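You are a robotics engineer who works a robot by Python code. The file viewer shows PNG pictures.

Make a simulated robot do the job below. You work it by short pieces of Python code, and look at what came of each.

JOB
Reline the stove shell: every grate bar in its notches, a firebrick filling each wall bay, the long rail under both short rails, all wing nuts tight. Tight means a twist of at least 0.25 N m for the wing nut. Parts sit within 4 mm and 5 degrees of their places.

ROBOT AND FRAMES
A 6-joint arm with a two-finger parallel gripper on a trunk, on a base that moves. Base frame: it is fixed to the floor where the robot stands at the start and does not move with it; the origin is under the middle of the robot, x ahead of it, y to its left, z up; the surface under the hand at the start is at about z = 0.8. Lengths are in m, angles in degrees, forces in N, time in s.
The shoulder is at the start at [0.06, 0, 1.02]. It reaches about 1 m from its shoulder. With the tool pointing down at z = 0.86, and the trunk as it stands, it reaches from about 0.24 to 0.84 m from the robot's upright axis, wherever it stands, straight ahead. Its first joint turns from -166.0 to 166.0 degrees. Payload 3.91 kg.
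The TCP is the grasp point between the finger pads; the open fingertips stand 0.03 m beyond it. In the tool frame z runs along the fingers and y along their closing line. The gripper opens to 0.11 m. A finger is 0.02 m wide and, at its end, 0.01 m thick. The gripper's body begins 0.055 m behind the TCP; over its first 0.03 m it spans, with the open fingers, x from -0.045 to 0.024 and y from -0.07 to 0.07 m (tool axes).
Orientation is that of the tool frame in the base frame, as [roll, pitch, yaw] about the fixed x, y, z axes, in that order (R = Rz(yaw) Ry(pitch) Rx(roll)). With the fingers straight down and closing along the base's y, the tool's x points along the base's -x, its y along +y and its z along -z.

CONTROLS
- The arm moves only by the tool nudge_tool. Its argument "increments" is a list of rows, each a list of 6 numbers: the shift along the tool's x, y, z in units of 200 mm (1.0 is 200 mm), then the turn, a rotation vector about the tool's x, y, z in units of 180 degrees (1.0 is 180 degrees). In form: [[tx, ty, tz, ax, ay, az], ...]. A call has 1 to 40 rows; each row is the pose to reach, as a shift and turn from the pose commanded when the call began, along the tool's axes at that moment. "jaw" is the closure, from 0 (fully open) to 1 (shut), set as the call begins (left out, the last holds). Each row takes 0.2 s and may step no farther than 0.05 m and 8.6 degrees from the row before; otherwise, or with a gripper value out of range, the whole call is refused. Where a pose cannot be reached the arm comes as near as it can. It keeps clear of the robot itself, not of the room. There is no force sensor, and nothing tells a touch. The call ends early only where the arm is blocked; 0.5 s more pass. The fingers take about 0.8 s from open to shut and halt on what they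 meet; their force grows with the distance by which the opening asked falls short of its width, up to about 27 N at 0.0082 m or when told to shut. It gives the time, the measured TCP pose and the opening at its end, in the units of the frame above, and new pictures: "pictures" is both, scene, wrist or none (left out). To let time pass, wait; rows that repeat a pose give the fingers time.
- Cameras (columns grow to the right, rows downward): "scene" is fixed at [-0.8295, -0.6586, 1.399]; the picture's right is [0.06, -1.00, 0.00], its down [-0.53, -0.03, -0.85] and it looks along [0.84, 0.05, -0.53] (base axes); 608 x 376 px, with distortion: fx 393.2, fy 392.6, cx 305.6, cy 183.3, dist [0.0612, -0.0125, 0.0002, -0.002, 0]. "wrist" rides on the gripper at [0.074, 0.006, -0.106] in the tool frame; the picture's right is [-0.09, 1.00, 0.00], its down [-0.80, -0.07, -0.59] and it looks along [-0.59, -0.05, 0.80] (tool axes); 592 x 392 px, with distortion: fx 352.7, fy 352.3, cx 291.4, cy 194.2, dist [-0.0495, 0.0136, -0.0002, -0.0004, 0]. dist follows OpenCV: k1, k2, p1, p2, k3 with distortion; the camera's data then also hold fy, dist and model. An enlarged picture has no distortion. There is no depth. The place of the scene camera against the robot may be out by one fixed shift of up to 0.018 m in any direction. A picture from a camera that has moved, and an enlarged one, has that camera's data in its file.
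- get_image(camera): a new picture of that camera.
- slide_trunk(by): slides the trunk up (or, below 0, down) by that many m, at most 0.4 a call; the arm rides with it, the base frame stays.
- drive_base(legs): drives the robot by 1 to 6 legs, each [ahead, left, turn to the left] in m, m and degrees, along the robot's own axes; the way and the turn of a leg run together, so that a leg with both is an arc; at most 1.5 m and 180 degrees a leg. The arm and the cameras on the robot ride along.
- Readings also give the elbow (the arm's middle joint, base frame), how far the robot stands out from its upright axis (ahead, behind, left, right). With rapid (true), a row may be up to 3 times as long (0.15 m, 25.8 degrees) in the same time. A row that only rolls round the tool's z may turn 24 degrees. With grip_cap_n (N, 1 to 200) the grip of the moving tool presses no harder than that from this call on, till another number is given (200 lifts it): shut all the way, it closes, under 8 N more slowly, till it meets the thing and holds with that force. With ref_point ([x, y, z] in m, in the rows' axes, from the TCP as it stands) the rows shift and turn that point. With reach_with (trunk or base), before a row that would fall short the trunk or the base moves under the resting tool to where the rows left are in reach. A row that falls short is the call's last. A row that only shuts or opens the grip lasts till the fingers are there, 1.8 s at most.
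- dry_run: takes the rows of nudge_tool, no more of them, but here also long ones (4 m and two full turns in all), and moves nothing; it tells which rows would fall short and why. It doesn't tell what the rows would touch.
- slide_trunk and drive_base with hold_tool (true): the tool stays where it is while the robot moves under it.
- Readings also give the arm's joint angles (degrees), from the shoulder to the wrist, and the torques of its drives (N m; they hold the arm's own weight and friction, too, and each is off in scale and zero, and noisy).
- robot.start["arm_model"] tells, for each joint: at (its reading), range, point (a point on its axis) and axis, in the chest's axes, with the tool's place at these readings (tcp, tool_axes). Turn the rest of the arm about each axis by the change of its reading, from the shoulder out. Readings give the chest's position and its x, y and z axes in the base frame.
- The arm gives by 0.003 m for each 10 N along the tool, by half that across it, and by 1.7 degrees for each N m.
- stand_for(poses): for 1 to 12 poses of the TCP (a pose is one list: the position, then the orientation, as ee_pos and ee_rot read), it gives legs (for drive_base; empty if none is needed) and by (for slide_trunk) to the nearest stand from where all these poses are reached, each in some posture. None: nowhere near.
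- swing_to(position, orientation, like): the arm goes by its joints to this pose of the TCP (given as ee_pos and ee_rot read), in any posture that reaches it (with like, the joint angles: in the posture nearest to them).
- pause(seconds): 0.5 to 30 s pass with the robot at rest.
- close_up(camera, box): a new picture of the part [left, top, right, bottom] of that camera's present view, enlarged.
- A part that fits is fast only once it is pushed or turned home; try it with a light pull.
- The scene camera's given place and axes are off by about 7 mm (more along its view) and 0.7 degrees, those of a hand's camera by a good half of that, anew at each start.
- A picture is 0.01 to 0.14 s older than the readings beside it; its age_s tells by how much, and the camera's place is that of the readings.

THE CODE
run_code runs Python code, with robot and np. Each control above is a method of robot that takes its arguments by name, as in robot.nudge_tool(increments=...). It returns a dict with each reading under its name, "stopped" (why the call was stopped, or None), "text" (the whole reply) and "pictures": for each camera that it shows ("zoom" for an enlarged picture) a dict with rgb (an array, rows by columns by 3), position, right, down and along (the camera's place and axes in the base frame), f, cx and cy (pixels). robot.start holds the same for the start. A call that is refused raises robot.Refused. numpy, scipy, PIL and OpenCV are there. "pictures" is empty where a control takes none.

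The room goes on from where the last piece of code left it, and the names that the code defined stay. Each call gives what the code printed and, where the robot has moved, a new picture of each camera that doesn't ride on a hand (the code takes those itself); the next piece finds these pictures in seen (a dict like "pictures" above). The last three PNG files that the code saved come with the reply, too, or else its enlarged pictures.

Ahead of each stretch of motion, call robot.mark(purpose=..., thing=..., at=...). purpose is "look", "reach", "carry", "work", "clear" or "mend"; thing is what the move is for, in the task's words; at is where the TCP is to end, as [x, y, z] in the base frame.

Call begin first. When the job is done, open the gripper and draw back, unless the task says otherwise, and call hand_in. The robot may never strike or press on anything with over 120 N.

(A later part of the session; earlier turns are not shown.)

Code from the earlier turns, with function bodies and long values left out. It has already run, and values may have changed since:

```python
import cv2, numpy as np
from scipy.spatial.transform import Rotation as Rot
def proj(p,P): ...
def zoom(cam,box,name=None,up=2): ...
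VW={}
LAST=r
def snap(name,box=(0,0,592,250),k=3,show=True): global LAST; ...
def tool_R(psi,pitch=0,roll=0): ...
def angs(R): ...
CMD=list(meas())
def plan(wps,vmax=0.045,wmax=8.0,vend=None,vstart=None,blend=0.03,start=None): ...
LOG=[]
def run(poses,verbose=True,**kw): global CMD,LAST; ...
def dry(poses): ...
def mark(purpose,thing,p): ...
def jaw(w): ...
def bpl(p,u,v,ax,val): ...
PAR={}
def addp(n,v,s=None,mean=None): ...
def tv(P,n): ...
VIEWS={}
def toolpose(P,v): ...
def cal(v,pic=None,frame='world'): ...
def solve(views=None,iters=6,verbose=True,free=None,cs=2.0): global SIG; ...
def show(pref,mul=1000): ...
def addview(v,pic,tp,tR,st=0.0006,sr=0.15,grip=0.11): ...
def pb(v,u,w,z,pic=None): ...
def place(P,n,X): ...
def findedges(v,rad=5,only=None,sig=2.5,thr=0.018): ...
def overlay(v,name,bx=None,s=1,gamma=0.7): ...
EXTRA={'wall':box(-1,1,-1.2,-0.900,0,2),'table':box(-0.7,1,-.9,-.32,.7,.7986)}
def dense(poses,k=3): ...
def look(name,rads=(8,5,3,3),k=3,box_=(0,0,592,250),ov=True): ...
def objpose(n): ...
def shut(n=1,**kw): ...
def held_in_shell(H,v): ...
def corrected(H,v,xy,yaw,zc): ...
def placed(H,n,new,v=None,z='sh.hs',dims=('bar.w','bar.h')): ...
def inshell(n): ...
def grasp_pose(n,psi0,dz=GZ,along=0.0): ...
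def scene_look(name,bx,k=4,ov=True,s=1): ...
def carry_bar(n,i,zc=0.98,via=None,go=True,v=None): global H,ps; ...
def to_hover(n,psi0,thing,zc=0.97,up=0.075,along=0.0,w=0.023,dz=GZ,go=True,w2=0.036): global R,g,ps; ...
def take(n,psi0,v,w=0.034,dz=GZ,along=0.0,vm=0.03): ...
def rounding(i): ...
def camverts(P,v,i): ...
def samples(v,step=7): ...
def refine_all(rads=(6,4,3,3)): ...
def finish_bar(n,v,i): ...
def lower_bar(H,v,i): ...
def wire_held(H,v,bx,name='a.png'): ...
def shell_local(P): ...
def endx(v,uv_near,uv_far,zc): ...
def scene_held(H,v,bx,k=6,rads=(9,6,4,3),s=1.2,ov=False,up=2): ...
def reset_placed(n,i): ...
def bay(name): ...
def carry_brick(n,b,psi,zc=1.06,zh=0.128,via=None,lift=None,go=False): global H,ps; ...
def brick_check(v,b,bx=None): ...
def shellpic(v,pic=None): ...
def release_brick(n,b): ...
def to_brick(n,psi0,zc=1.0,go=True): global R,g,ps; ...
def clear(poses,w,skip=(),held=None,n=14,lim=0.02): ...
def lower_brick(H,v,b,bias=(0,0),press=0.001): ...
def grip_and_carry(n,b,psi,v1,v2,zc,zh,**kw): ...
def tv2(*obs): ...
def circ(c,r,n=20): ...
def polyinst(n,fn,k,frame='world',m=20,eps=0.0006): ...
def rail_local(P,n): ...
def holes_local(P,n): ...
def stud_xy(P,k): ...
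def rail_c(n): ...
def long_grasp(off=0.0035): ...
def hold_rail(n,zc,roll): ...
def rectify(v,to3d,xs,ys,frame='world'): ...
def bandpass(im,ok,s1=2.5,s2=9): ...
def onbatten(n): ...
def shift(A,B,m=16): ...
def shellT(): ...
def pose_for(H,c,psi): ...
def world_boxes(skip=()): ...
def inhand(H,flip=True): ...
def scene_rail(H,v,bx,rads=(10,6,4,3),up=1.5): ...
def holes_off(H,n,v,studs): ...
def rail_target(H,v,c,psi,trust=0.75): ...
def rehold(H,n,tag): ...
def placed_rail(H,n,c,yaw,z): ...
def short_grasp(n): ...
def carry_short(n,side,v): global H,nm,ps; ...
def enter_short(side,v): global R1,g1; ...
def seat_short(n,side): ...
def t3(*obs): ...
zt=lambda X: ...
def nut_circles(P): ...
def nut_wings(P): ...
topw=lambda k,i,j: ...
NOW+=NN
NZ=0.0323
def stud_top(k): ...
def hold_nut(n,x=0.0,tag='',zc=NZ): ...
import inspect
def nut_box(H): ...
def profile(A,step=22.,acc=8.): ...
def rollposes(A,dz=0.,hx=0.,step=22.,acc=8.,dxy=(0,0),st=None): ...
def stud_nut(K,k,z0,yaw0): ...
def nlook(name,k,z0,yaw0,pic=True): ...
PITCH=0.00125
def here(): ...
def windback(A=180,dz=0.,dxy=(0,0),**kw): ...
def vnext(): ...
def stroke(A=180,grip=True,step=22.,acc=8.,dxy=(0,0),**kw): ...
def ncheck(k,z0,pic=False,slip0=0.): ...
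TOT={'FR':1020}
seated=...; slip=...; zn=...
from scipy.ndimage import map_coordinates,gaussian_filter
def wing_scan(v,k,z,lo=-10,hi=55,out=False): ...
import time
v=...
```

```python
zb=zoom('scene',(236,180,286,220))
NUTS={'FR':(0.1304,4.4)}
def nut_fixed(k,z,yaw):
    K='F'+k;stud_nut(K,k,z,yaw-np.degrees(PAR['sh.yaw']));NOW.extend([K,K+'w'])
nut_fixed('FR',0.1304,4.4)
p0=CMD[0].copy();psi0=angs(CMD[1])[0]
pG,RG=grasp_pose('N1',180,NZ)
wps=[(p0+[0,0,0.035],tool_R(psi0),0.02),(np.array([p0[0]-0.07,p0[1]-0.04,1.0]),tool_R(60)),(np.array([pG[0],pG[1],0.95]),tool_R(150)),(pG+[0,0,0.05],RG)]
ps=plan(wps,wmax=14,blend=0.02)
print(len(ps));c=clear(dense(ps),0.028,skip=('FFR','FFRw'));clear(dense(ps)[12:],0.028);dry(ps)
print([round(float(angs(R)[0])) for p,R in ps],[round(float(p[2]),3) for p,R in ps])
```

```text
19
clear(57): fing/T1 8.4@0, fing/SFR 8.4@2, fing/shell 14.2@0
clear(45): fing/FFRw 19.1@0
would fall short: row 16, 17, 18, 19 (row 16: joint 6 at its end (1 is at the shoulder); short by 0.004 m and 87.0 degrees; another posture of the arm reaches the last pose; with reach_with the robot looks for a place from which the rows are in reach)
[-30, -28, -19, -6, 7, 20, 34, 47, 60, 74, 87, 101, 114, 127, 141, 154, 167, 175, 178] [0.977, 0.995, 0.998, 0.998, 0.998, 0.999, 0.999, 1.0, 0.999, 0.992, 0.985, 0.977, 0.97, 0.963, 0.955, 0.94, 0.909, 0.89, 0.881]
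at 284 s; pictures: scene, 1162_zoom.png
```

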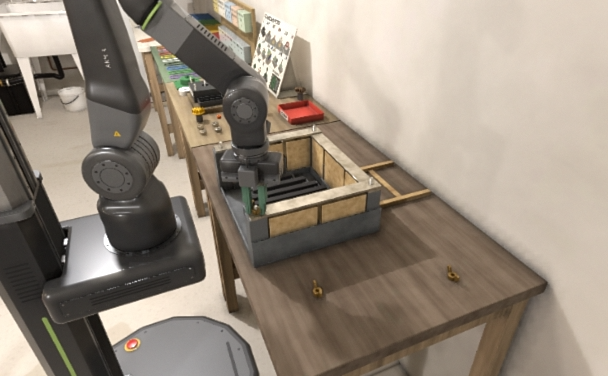

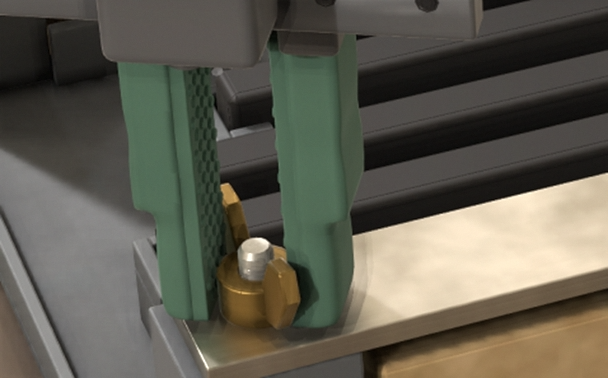

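```python
def rows_of(poses,st=None):
    st=st or CMD;out=[];prev=np.zeros(3)
    for p,R in poses:
        r=Rot.from_matrix(st[1].T@R).as_rotvec();a=np.linalg.norm(r)
        if a>1e-9:
            r=min([r,r/a*(a-2*np.pi)],key=lambda x:np.linalg.norm(x-prev))
        prev=r;out.append(list(map(float,np.concatenate([st[1].T@(p-st[0])/0.2,r/np.pi]))))
    return out
wps=[(p0+[0,0,0.035],tool_R(psi0),0.014),(np.array([p0[0]-0.07,p0[1]-0.04,1.0]),tool_R(60)),(np.array([pG[0],pG[1],0.95]),tool_R(150)),(pG+[0,0,0.05],RG)]
ps=plan(wps,wmax=14,blend=0.02)
print(np.round(rows_of(ps),3));dry(ps)
```

```text
[[ 0.    -0.    -0.065 -0.    -0.     0.   ]
 [-0.001  0.001 -0.133 -0.001 -0.001 -0.003]
 [-0.012  0.021 -0.176 -0.001 -0.001 -0.031]
 [-0.035  0.061 -0.178 -0.001 -0.001 -0.089]
 [-0.066  0.115 -0.18  -0.001 -0.001 -0.166]
 [-0.097  0.168 -0.182 -0.001 -0.001 -0.243]
 [-0.128  0.222 -0.185 -0.001 -0.001 -0.32 ]
 [-0.159  0.276 -0.187 -0.001 -0.001 -0.397]
 [-0.19   0.33  -0.19  -0.    -0.002 -0.475]
 [-0.223  0.383 -0.165 -0.    -0.002 -0.552]
 [-0.257  0.435 -0.127 -0.    -0.002 -0.629]
 [-0.292  0.488 -0.089  0.    -0.002 -0.706]
 [-0.326  0.54  -0.05   0.    -0.002 -0.784]
 [-0.36   0.593 -0.012  0.001 -0.002 -0.861]
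 [-0.394  0.645  0.026  0.001 -0.002 -0.938]
 [-0.421  0.688  0.09   0.001 -0.002 -1.015]
 [-0.422  0.689  0.25   0.002 -0.002 -1.088]
 [-0.422  0.689  0.356  0.002 -0.002 -1.137]
 [-0.422  0.69   0.403  0.002 -0.002 -1.158]]
every row is in reach
at 284 s; pictures: scene
```

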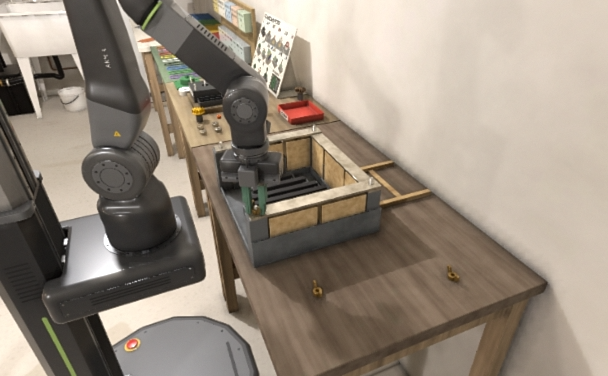

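```python
def go(wps,wmax=14,**kw):
    pk={k:kw.pop(k) for k in('blend','vend','vstart') if k in kw}
    try: return run(plan(wps,wmax=wmax,**pk),**kw)
    except robot.Refused as e:
        print('refused:',e);return run(plan(wps,wmax=8,**pk),**kw)
mark('clear','wing nut',p0+[0,0,0.03])
run(here()+plan([(p0+[0,0,0.03],tool_R(psi0),0.016)],vend=0.012),jaw=jaw(0.028))
for k in('FFR','FFRw'):NOW.remove(k)
v=vnext();nlook(v,'FR',0.1304,4.0,pic=False);overlay(v,'w_a.png',(650,150,1150,600),2)
NOW.extend(['FFR','FFRw'])
za=zoom('scene',(236,180,286,220),'s_a.png')
mark('reach','wing nut',pG)
go([(np.array([p0[0]-0.07,p0[1]-0.04,1.0]),tool_R(60)),(np.array([pG[0],pG[1],0.95]),tool_R(150)),(pG+[0,0,0.05],RG)],blend=0.02)
v=vnext();look(v,ov=False);overlay(v,'w_b.png',(500,100,1300,700),1.5);show('N1');print(objpose('N1'))
```

```text
t 285.6 pos [-0.4048 -0.375   0.9924] ang [-30.4   0.2   0.4] err mm [-0.9 -0.5  0.1] erot [ 0.24 -0.37 -0.15] grip 0.0281 
  q [21.0, 7.9, 0.0, 118.7, 0.3, 53.6, 99.6] tau [0.43, -7.0, 0.05, -6.41, -0.65, -0.07, 0.01] trunk [-0.435, 0.105]
v63.x=0.82(0.19) v63.rx=-0.01(0.08) v63.y=0.26(0.21) v63.ry=0.01(0.07) v63.z=-0.19(0.36) v63.rz=-0.17(0.07)
K63.z=130.14(0.60) K63.yaw=4.02(1.00) K63.dx=0.00(0.18) K63.dy=0.01(0.16)
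nut in tool mm [-0.18  0.49 63.54] nut yaw (table) 4.43 tool [-30.42  -0.    -0.01]
refused: row 2 steps farther than a row can; nothing moved
t 292.1 pos [-0.5471 -0.4522  0.8812] ang [178.2   0.    0.1] err mm [-1.2 -1.2  0.3] erot [-0.1  0.   0. ] grip 0.0281 
  q [35.8, 37.5, 0.0, 101.6, 0.1, 40.8, -123.8] tau [0.08, -18.69, 0.26, -4.63, -0.63, 0.08, 0.08] trunk [-0.435, 0.105]
v64.x=-0.37(0.35) v64.rx=-0.04(0.14) v64.y=-0.53(0.25) v64.ry=0.03(0.14) v64.z=-0.18(0.55) v64.rz=0.00(0.15)
N1.x=-545.82(0.14) N1.y=-450.81(0.13) N1.yaw=-1.87(0.24)
(array([-0.5458, -0.4508,  0.7986]), np.float64(-1.865153425121202))
at 292 s; pictures: scene, w_a.png, s_a.png, w_b.png
```

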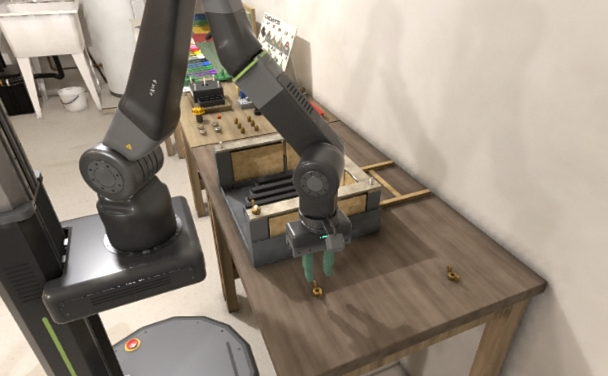

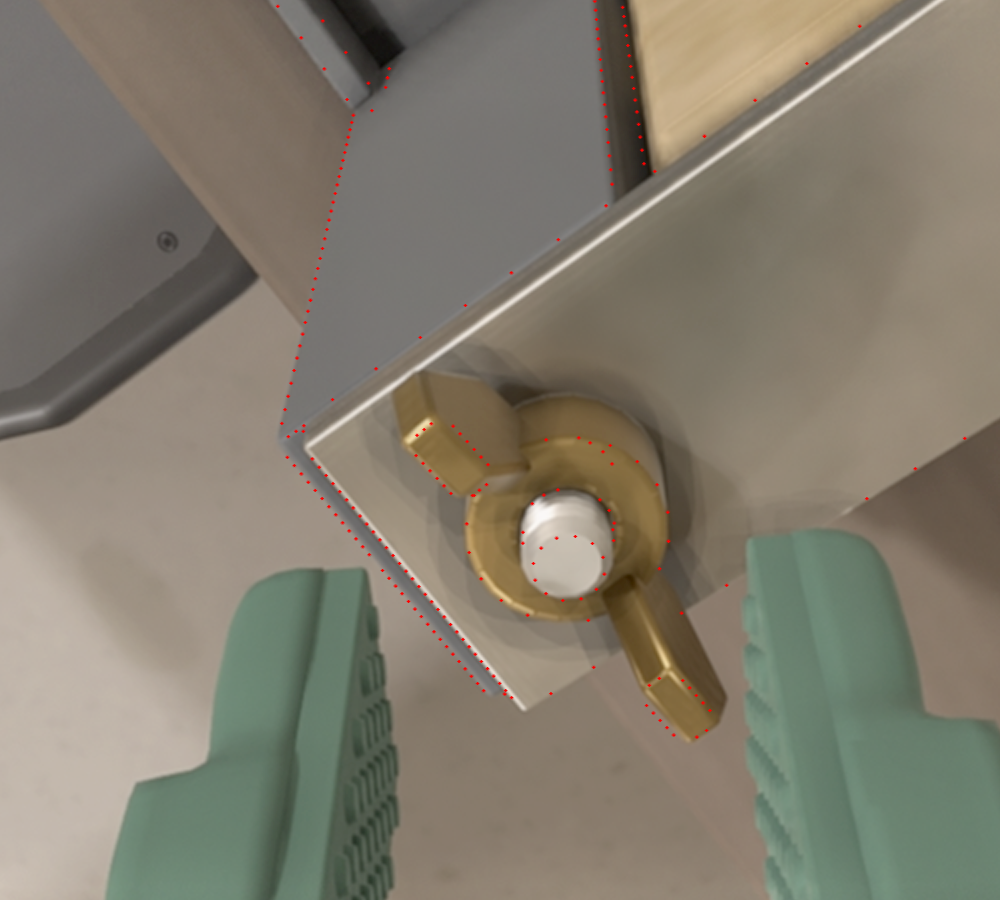

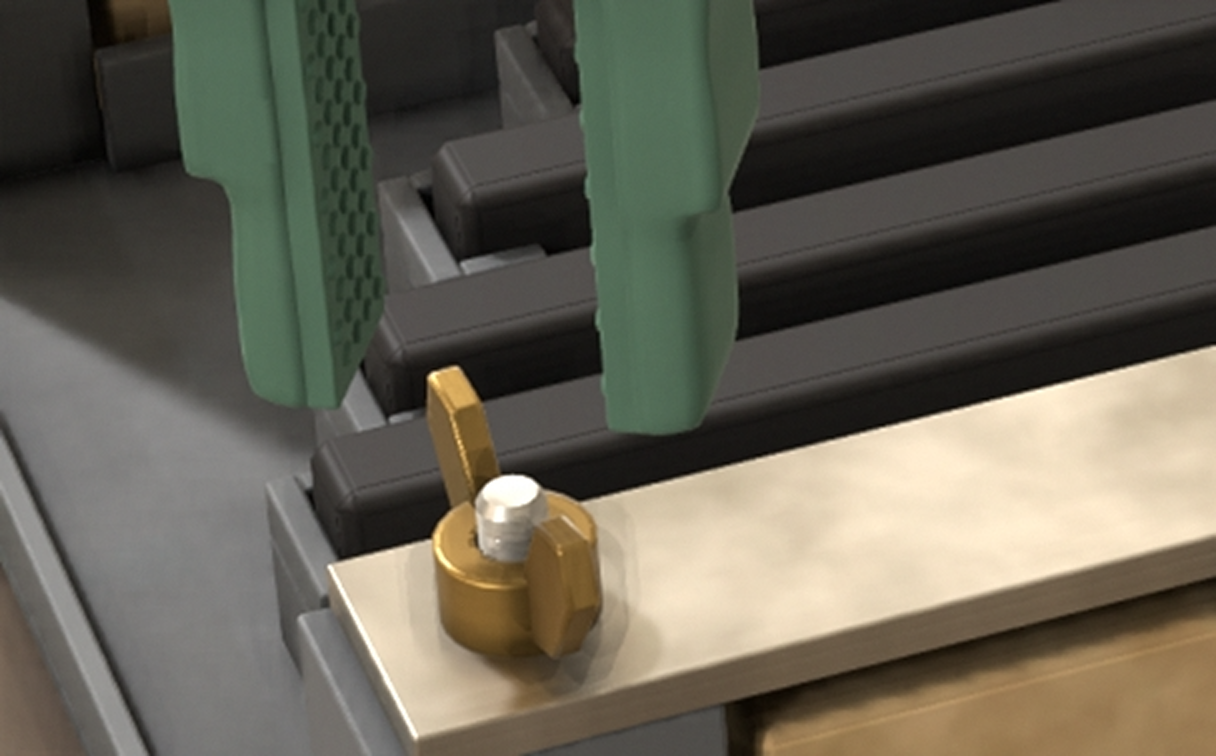

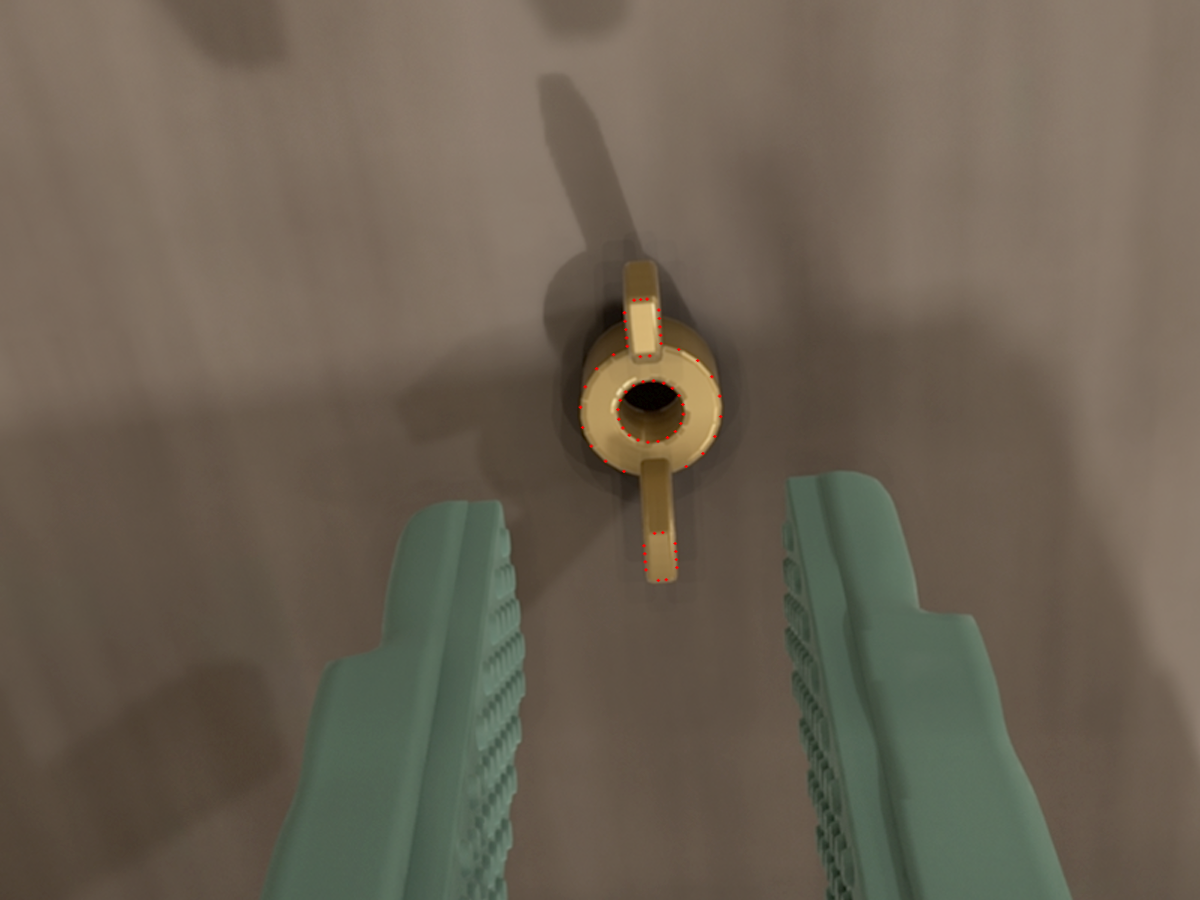

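```python
pG,RG=grasp_pose('N1',180,NZ)
pG=pG+[0.0003,0.0006,0]
run(plan([(pG,RG,0.02)]))
shut()
H=hold_nut('N1')
v=vnext();look(v,ov=False);overlay(v,'w_a.png',(700,330,1150,700),2);show(H)
p0=CMD[0].copy()
psi=296
pT,RT_=pose_for(H,[*stud_xy(PAR,'FL'),PAR['st.h']+0.005],psi)
print(pT,angs(RT_))
wps=[(p0+[0,0,0.03],CMD[1],0.03),(np.array([p0[0]+0.04,p0[1]+0.005,0.995]),tool_R(195)),(np.array([-0.30,-0.425,1.02]),tool_R(240)),(np.array([pT[0]-0.015,pT[1]-0.003,pT[2]+0.03]),tool_R(290)),(pT+[0,0,0.012],RT_,0.02),(pT,RT_,0.01)]
ps=plan(wps)
print(len(ps));clear(dense(ps),0.018,skip=('N1','N1w'),held=nut_box(H));dry(ps)
```

```text
t 293.4 pos [-0.5467 -0.4522  0.8326] ang [178.2   0.    0.1] err mm [-1.2 -2.   1.7] erot [-0.1   0.    0.07] grip 0.0281 
  q [35.9, 43.8, 0.0, 102.6, 0.1, 33.5, -123.8] tau [0.62, -19.33, -0.04, -3.75, -0.49, -0.1, 0.0] trunk [-0.435, 0.105]
t 293.9 pos [-0.5463 -0.4524  0.8328] ang [178.2  -0.1   0.1] err mm [-0.8 -2.1  1.9] erot [-0.1  -0.1   0.07] grip 0.017 
  q [35.8, 43.8, 0.0, 102.5, 0.2, 33.6, -123.8] tau [-0.19, -19.54, 0.02, -3.49, -0.52, -0.09, -0.08] trunk [-0.435, 0.105]
v65.x=0.00(0.00) v65.rx=0.00(0.00) v65.y=0.00(0.00) v65.ry=0.00(0.00) v65.z=0.00(0.00) v65.rz=0.00(0.00)
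HN1.x=0.17(0.46) HN1.y=-0.01(0.15) HN1.z=32.28(0.56) HN1.rx=0.00(0.28) HN1.ry=-0.51(0.83) HN1.rz=0.25(0.68)
[-0.082  -0.3718  0.9826] [-63.3439   0.5875  -0.0562]
20
clear(60): held/SFL 3.0@59, held/table 5.1@0, fing/SFL 6.4@59, fing/table 7.3@0
every row is in reach
at 294 s; pictures: scene, w_a.png
```

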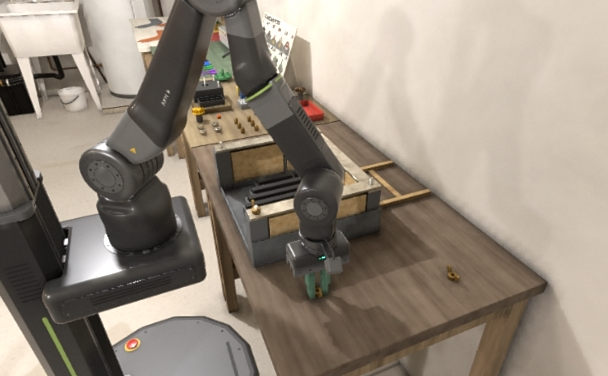

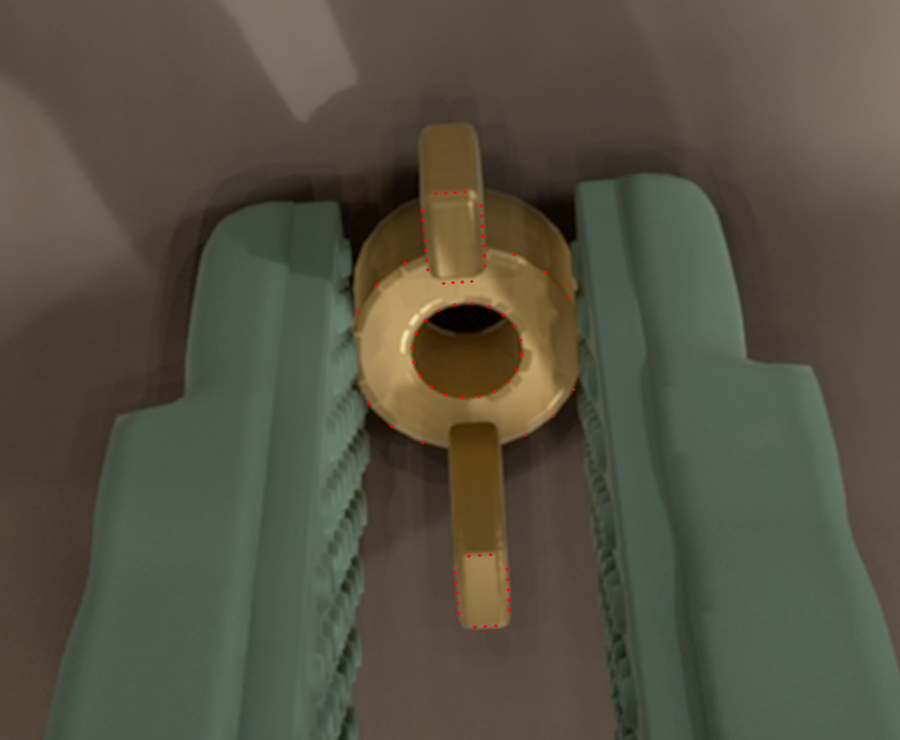

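```python
def level(H):
    addp(H+'.ry',0,.002);addp(H+'.rx',0,.002);PAR[H+'.ry']=0.;PAR[H+'.rx']=0.
level(H)
def nut_target(H,k,z,psi,v=None,trust=0.75):
    R=tool_R(psi);c=place(PAR,'sh',np.array([[*stud_xy(PAR,k),z]]))[0]
    p=c-R@tv(PAR,H)
    if v: p=p-trust*tv(PAR,v)
    return p,R
pT,RT_=nut_target(H,'FL',PAR['st.h']+0.005,296)
wps=[(p0+[0,0,0.03],CMD[1],0.03),(np.array([p0[0]+0.04,p0[1]+0.005,0.995]),tool_R(195)),(np.array([-0.30,-0.425,1.02]),tool_R(240)),(np.array([pT[0]-0.015,pT[1]-0.003,pT[2]+0.03]),tool_R(290)),(pT+[0,0,0.012],RT_,0.02),(pT,RT_,0.01)]
ps=plan(wps)
mark('carry','wing nut',pT-[0,0,0.016])
run(ps)
v=vnext();look(v)
print(held_in_shell(H,v),stud_xy(PAR,'FL'),PAR['st.h']);show(H)
overlay(v,'w_a.png',(700,330,1150,700),2)
z=zoom('scene',(195,115,245,160),'s_a.png')
```

```text
t 298.9 pos [-0.0827 -0.3728  0.9832] ang [-64.   -0.2  -0. ] err mm [-0.8 -0.6  0.6] erot [0.18 0.09 0.  ] grip 0.017 
  q [-49.6, 9.9, 0.0, 118.8, 0.0, 51.5, -155.9] tau [0.2, -7.69, 0.27, -5.46, -0.7, -0.11, 0.01] trunk [-0.435, 0.105]
v66.x=0.68(0.22) v66.rx=0.06(0.10) v66.y=-0.33(0.30) v66.ry=0.09(0.08) v66.z=0.32(0.34) v66.rz=-0.19(0.04)
(array([0.1617, 0.1356, 0.1523]), array([-64.7524,  -0.191 ,  -0.0073])) (np.float64(0.16087409813155656), np.float64(0.13613341521405692)) 0.14693328767445896
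HN1.x=0.40(0.37) HN1.y=-0.03(0.11) HN1.z=32.25(0.54) HN1.rx=0.00(0.11) HN1.ry=-0.01(0.11) HN1.rz=0.15(0.49)
at 299 s; pictures: scene, w_v66.png, w_a.png, s_a.png
```

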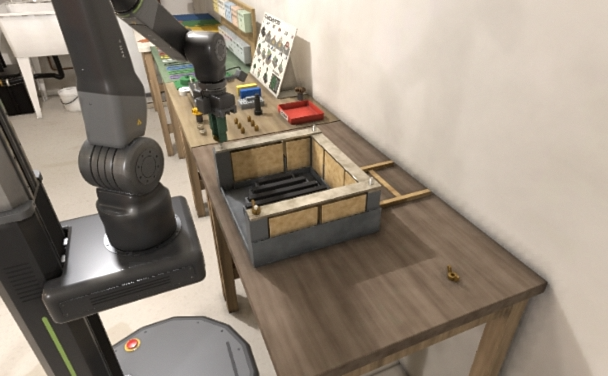

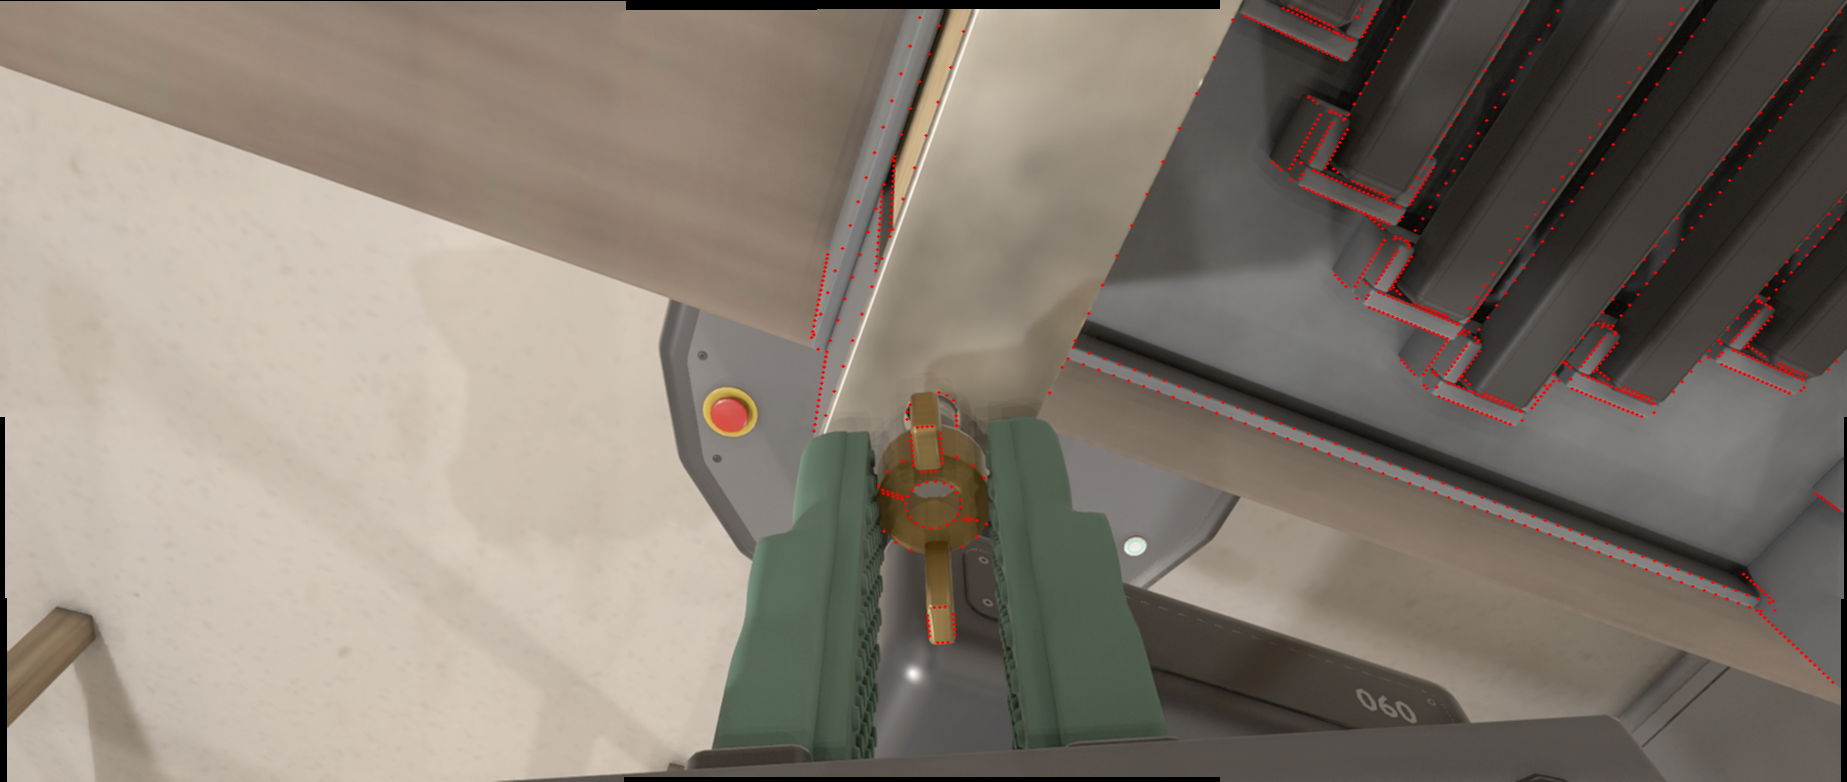

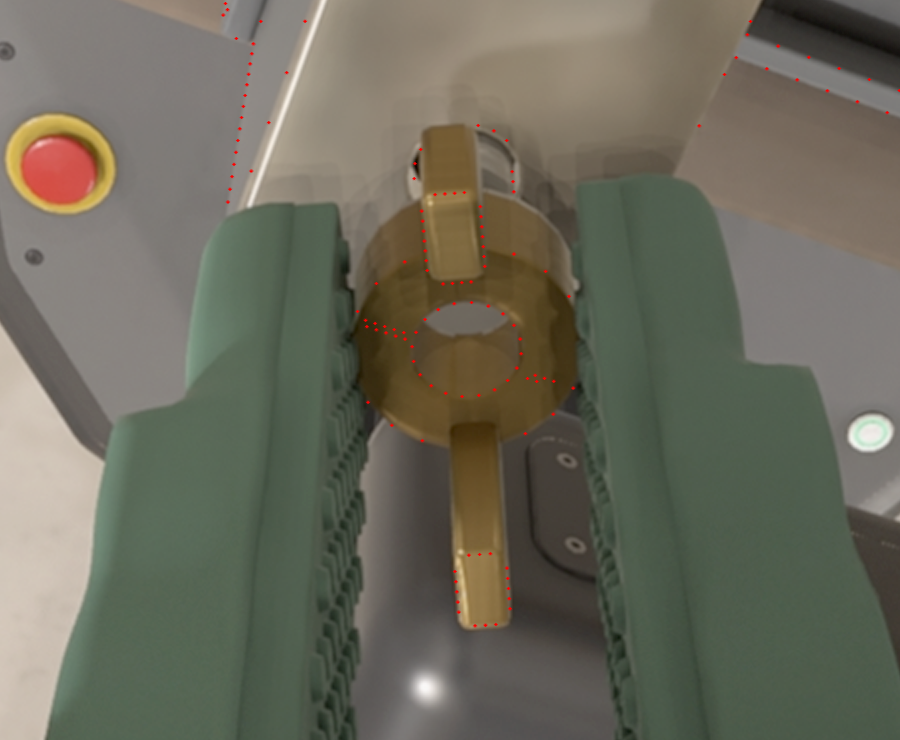

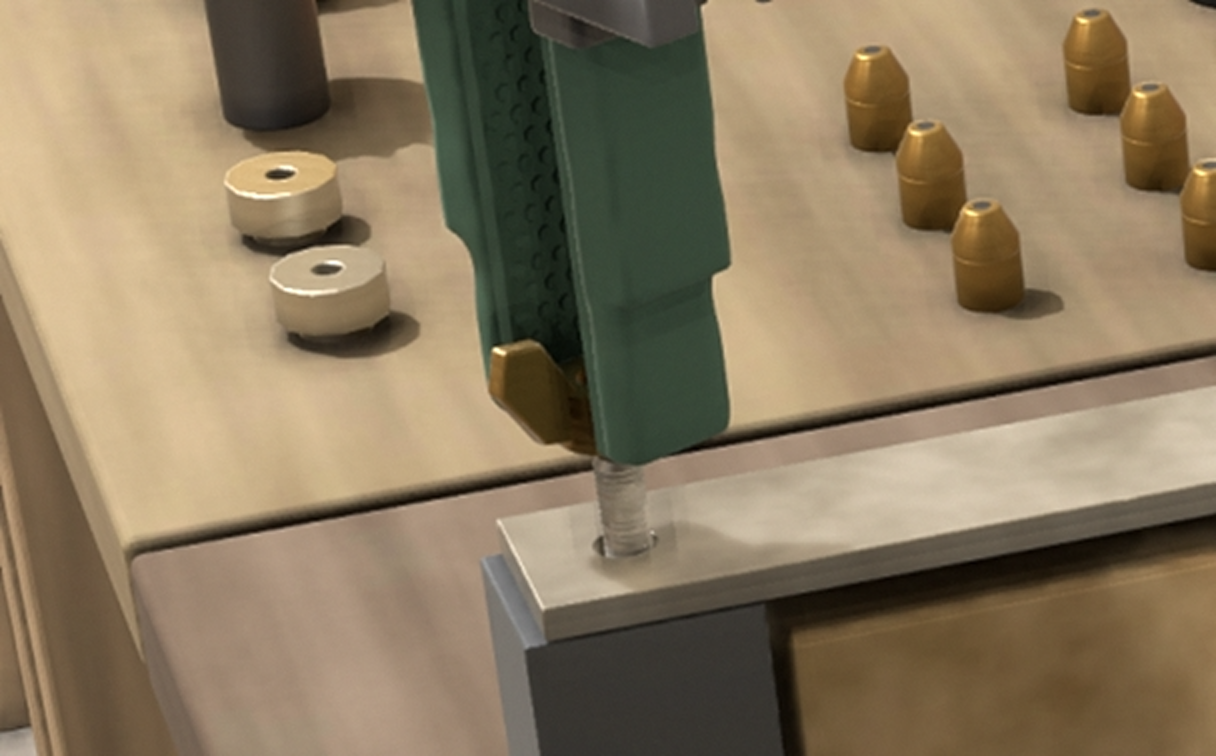

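```python
def put_on(H,k,psi,v,zt=0.1352,extra=(0,0)):
    p1,R1=nut_target(H,k,PAR['st.h']+0.002,psi,v,trust=1.0);p1[:2]+=extra
    p2=p1.copy();p2[2]+=zt-(PAR['st.h']+0.002)
    run(plan([(p1,R1,0.003),(p2,R1,0.0035)],blend=0.001))
    for n in(H,H+'w'): NOW.remove(n)
    return ncheck(k,zt+0.0005,pic=True)
zz,slip,v=put_on(H,'FL',296,v,extra=(-0.0002,0.0003))
z=zoom('scene',(195,115,245,160),'s_a.png')
```

```text
t 300.3 pos [-0.0836 -0.3713  0.9684] ang [-64.    0.   -0.1] err mm [-0.6 -0.   2.9] erot [-0.04  0.09 -0.  ] grip 0.017 
  q [-49.5, 11.8, 0.0, 120.2, 0.0, 48.0, -156.0] tau [0.87, -5.29, 0.17, -2.73, -0.08, 0.37, 0.0] trunk [-0.435, 0.105]
v67.x=1.02(0.13) v67.rx=-0.03(0.08) v67.y=-0.63(0.22) v67.ry=0.21(0.06) v67.z=1.52(0.29) v67.rz=-0.11(0.04)
K67.z=135.61(0.56) K67.yaw=-64.14(0.70) K67.dx=0.06(0.15) K67.dy=0.02(0.19)
nut in tool mm [ 0.4  -0.08 33.05] nut yaw (table) -63.72 tool [-64.11  -0.07  -0.2 ]
== v67 nut z 135.61 slip 0.4 tau6 0.00
at 300 s; pictures: scene, w_v67.png, s_a.png
```

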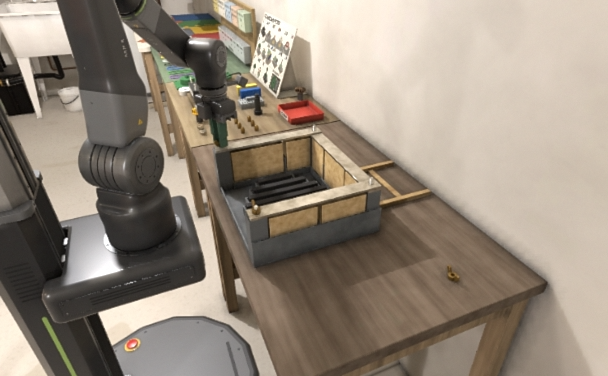

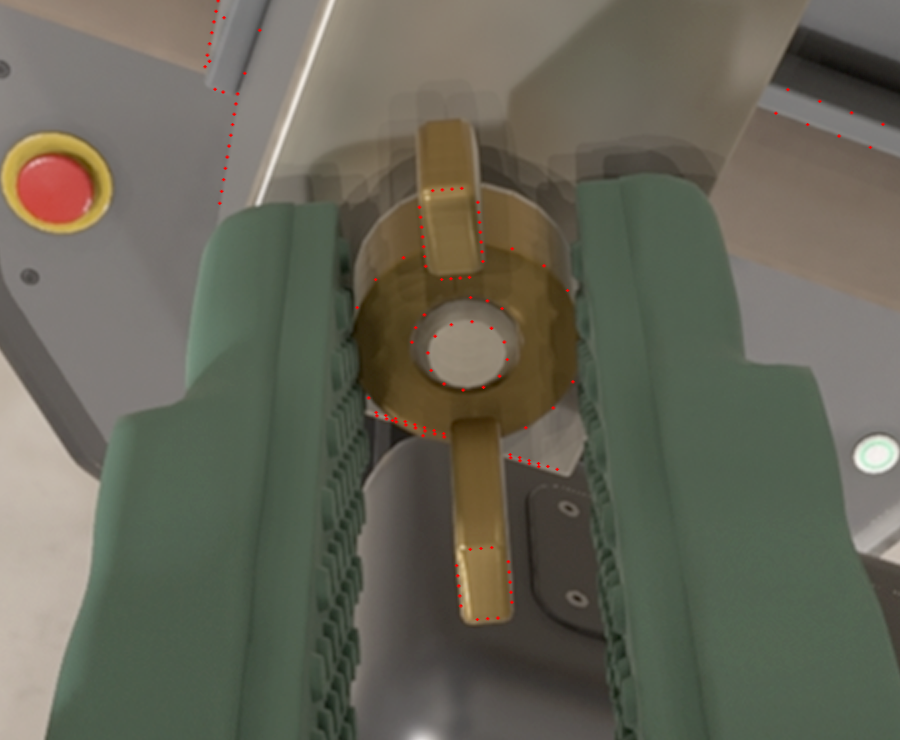

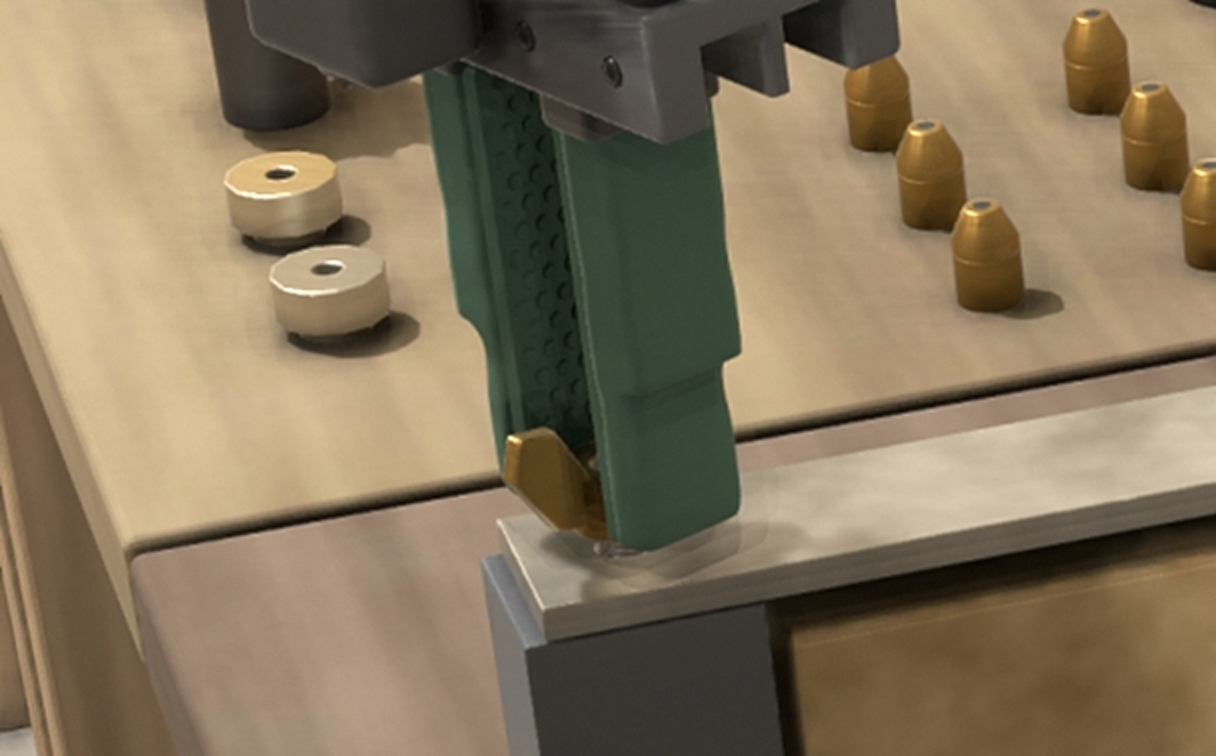

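```python
def ncheck2(k,z0,pic=False):
    v=vnext();K='K'+v[1:];psi=angs(CMD[1])[0]
    m=snap(v,box=(0,0,592,250),k=3,show=False);addview(v,m,CMD[0].copy(),CMD[1].copy(),grip=LAST['grip_width']);VIEWS[v]['inst']=list(NOW)
    for rad in(8,4):
        findedges(v,rad);solve(views=[v],iters=2,verbose=False,free=lambda n:n.startswith(v+'.'))
    s=wing_scan(v,k,z0,lo=-6,hi=46)
    stud_nut(K,k,z0,psi+s-np.degrees(PAR['sh.yaw']));VIEWS[v]['inst']=list(NOW)+[K,K+'w']
    for rad in(4,3):
        findedges(v,rad);solve(views=[v],iters=2,verbose=False,free=lambda n:n.startswith(v+'.') or n.startswith(K+'.'))
    p,R=toolpose(PAR,v);slip=(np.degrees(PAR[K+'.yaw']+PAR['sh.yaw'])-angs(R)[0]+90)%180-90
    c=place(PAR,'sh',np.array([[*stud_xy(PAR,k),PAR[K+'.z']]]))[0]
    dz=np.degrees(Rot.from_matrix(LOG[-1][3]@LOG[-1][1].T).as_rotvec())[2]
    print('== %s total %d nut z %.2f (expected %.2f) slip %.1f (scan %.1f) tau6 %.2f twist %.2f grip %.4f q6 %.0f'%(v,TOT.get(k,0),PAR[K+'.z']*1000,z0*1000,slip,s,LAST['joint torques'][-1],dz,LAST['grip_width'],LAST['joint angles'][-1]),'arm err',(tv(PAR,v)*1000).round(1),'in tool',(R.T@(c-p)*1000).round(1))
    if pic: overlay(v,'w_%s.png'%v,(700,330,1150,700),2)
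    return PAR[K+'.z'],slip,v
def zexp(k): return max(0.1304,0.1356-PITCH*TOT[k]/360)
def rundown(k,n,dz0=0.0004):
    for i in range(n):
        windback(180,dz=dz0 if i==0 else 0,verbose=False);stroke(180,verbose=False);TOT[k]+=180
        zz,slip,v=ncheck2(k,zexp(k))
        if abs(slip)>6 or abs(LAST['joint torques'][-1])>0.25 or abs(zz-zexp(k))>0.0012: print('CHECK');return False
    return True
ps=rollposes(300,dz=-PITCH*300/360+0.001,hx=0.0003,dxy=(0.0003,-0.0002))
clear(dense(ps),0.052,skip=('SFL',));dry(ps)
mark('work','wing nut',ps[-1][0]-[0,0,0.004])
run(ps);TOT['FL']=300
zz,slip,v=ncheck2('FL',zexp('FL'),pic=True)
```

```text
clear(48): fing/T2 6.6@44, fing/shell 12.6@38
every row is in reach
t 303.9 pos [-0.0823 -0.3721  0.9672] ang [-3.6 -0.1 -0.1] err mm [ 0.6 -0.3  1.7] erot [-0.09  0.11  0.4 ] grip 0.017 
  q [-49.6, 11.9, 0.0, 120.3, -0.1, 47.7, 143.6] tau [-0.08, -7.37, 0.26, -3.03, -0.39, 0.26, 0.0] trunk [-0.435, 0.105]
== v68 total 300 nut z 134.32 (expected 134.56) slip 0.7 (scan 1.0) tau6 0.00 twist 0.40 grip 0.0170 q6 144 arm err [ 0.6 -0.5 -0. ] in tool [ 0.4  0.1 32.8]
at 304 s; pictures: scene, w_v68.png
```

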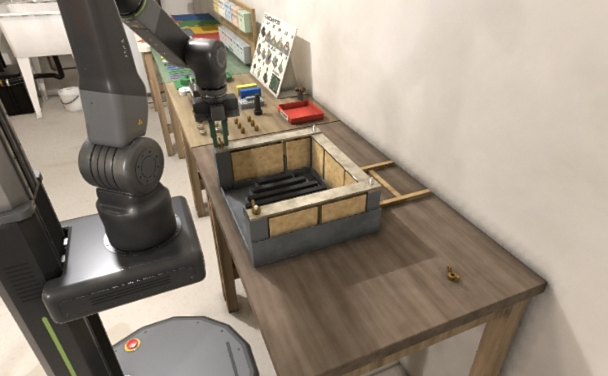

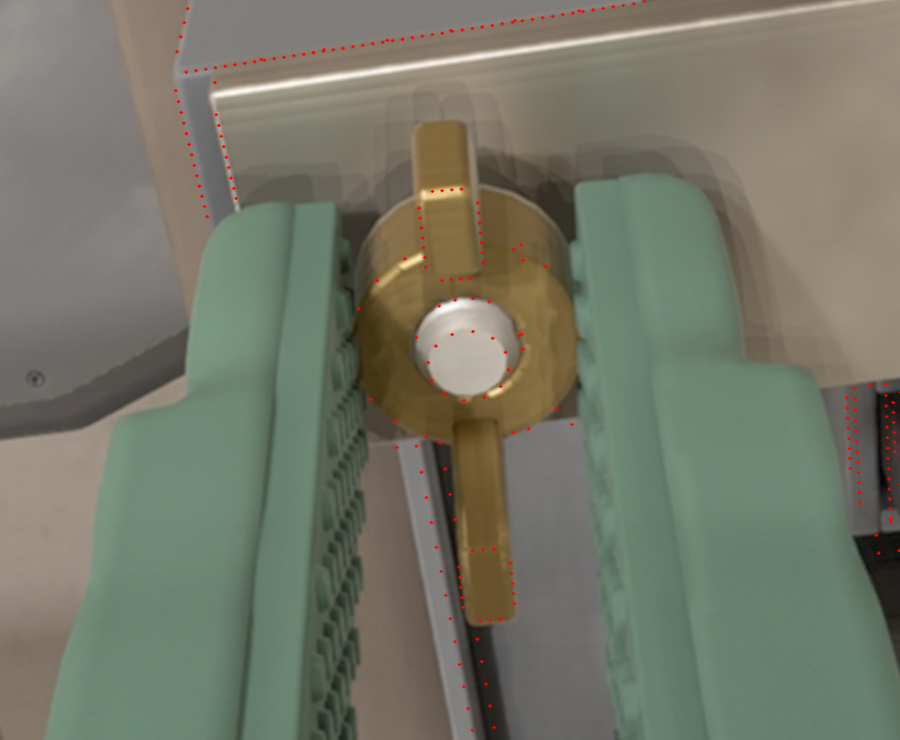

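```python
ok=rundown('FL',6,dz0=0.0005)
if ok:
    windback(180,verbose=False);stroke(90);TOT['FL']+=90
    zz,slip,v=ncheck2('FL',zexp('FL'),pic=True)
```

```text
== v69 total 480 nut z 133.35 (expected 133.93) slip 0.8 (scan 0.5) tau6 0.07 twist 0.10 grip 0.0170 q6 143 arm err [ 0.6 -0.4 -0.5] in tool [ 0.2  0.2 33.1]
== v70 total 660 nut z 133.34 (expected 133.31) slip 0.8 (scan 0.5) tau6 0.03 twist 0.20 grip 0.0168 q6 143 arm err [-0.5 -0.3 -0.6] in tool [ 1.5  0.1 32.4]
== v71 total 840 nut z 133.04 (expected 132.68) slip 1.4 (scan 1.5) tau6 0.02 twist 0.20 grip 0.0170 q6 143 arm err [-0.4 -0.3 -0.1] in tool [ 1.4  0.1 32.6]
== v72 total 1020 nut z 132.18 (expected 132.06) slip 2.0 (scan 2.0) tau6 0.02 twist 0.10 grip 0.0165 q6 143 arm err [ 1.  -0.3 -0.5] in tool [-0.   0.2 32.4]
== v73 total 1200 nut z 131.25 (expected 131.43) slip 2.0 (scan 2.0) tau6 0.09 twist 0.00 grip 0.0169 q6 144 arm err [-0.  -0.3 -0. ] in tool [ 0.9  0.2 33.2]
== v74 total 1380 nut z 130.47 (expected 130.81) slip 2.0 (scan 2.0) tau6 0.01 twist 0.10 grip 0.0168 q6 144 arm err [ 1.1 -0.4 -0.9] in tool [-0.1  0.1 32.5]
t 347.6 pos [-0.0833 -0.3711  0.9625] ang [86.3  0.  -0.2] err mm [-0.4  0.6  0.6] erot [-0.01 -0.2   0.3 ] grip 0.0159 
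  q [-49.4, 12.5, 0.0, 120.8, 0.2, 46.6, 53.4] tau [-0.15, -8.57, 0.05, -3.86, -0.4, 0.3, 0.13] trunk [-0.435, 0.105]
== v75 total 1470 nut z 130.82 (expected 130.50) slip 23.0 (scan 23.0) tau6 0.13 twist 0.30 grip 0.0159 q6 53 arm err [ 0.9 -0.1 -0.1] in tool [-0.4  0.  32.7]
at 348 s; pictures: scene, w_v75.png
```

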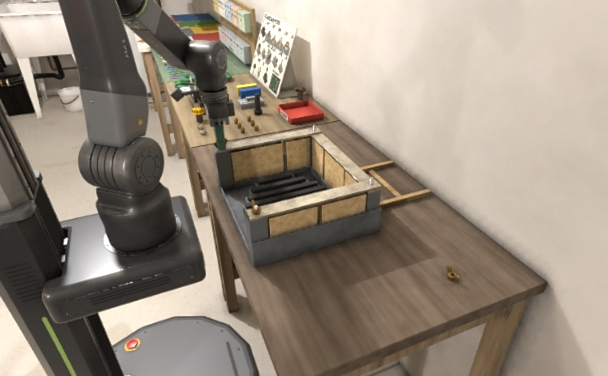

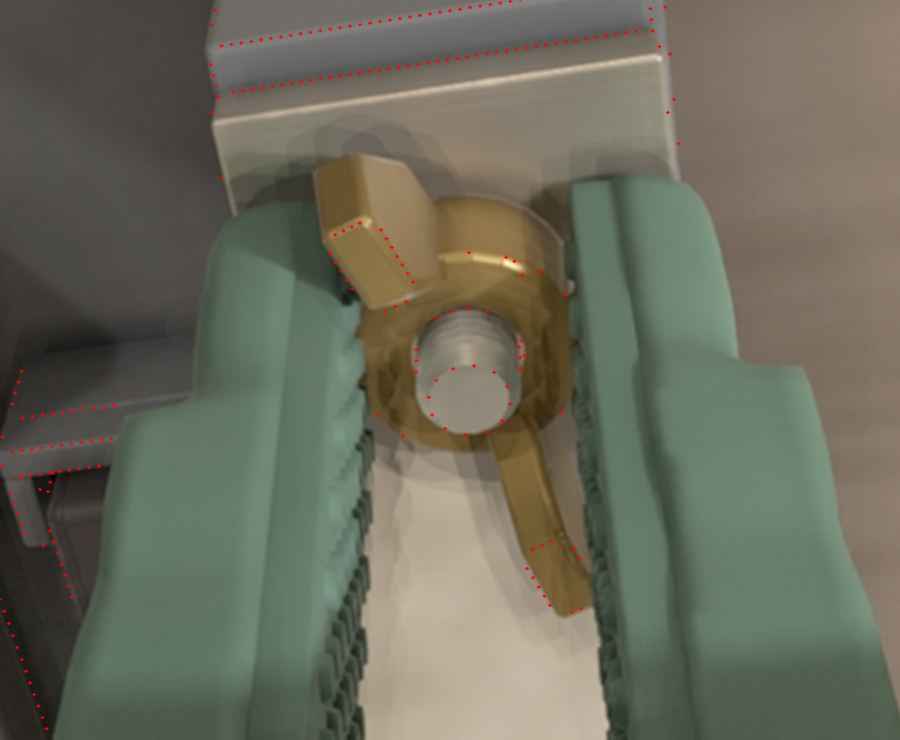

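```python
run(rollposes(28,step=8,acc=4),jaw=1.0);TOT['FL']+=28
zz,slip,v=ncheck2('FL',zexp('FL'),pic=True)
print([robot.get_image(camera='wrist')['joint torques'][-1] if 'joint torques' in robot.get_image(camera='wrist') else None for i in range(3)])
```

```text
t 349.0 pos [-0.0832 -0.3713  0.9624] ang [59.   0.4 -0.1] err mm [-0.4  0.5  0.5] erot [ 0.29 -0.29  1.  ] grip 0.0167 
  q [-49.2, 12.6, 0.0, 120.6, 0.4, 46.7, 80.4] tau [1.42, -8.7, 0.11, -4.63, -0.61, 0.25, 0.49] trunk [-0.435, 0.105]
== v76 total 1498 nut z 130.87 (expected 130.40) slip 32.8 (scan 32.5) tau6 0.49 twist 1.00 grip 0.0167 q6 80 arm err [ 0.7 -0.2 -0.4] in tool [-0.1  0.4 32.3]
[None, None, None]
at 349 s; pictures: scene, w_v76.png
```

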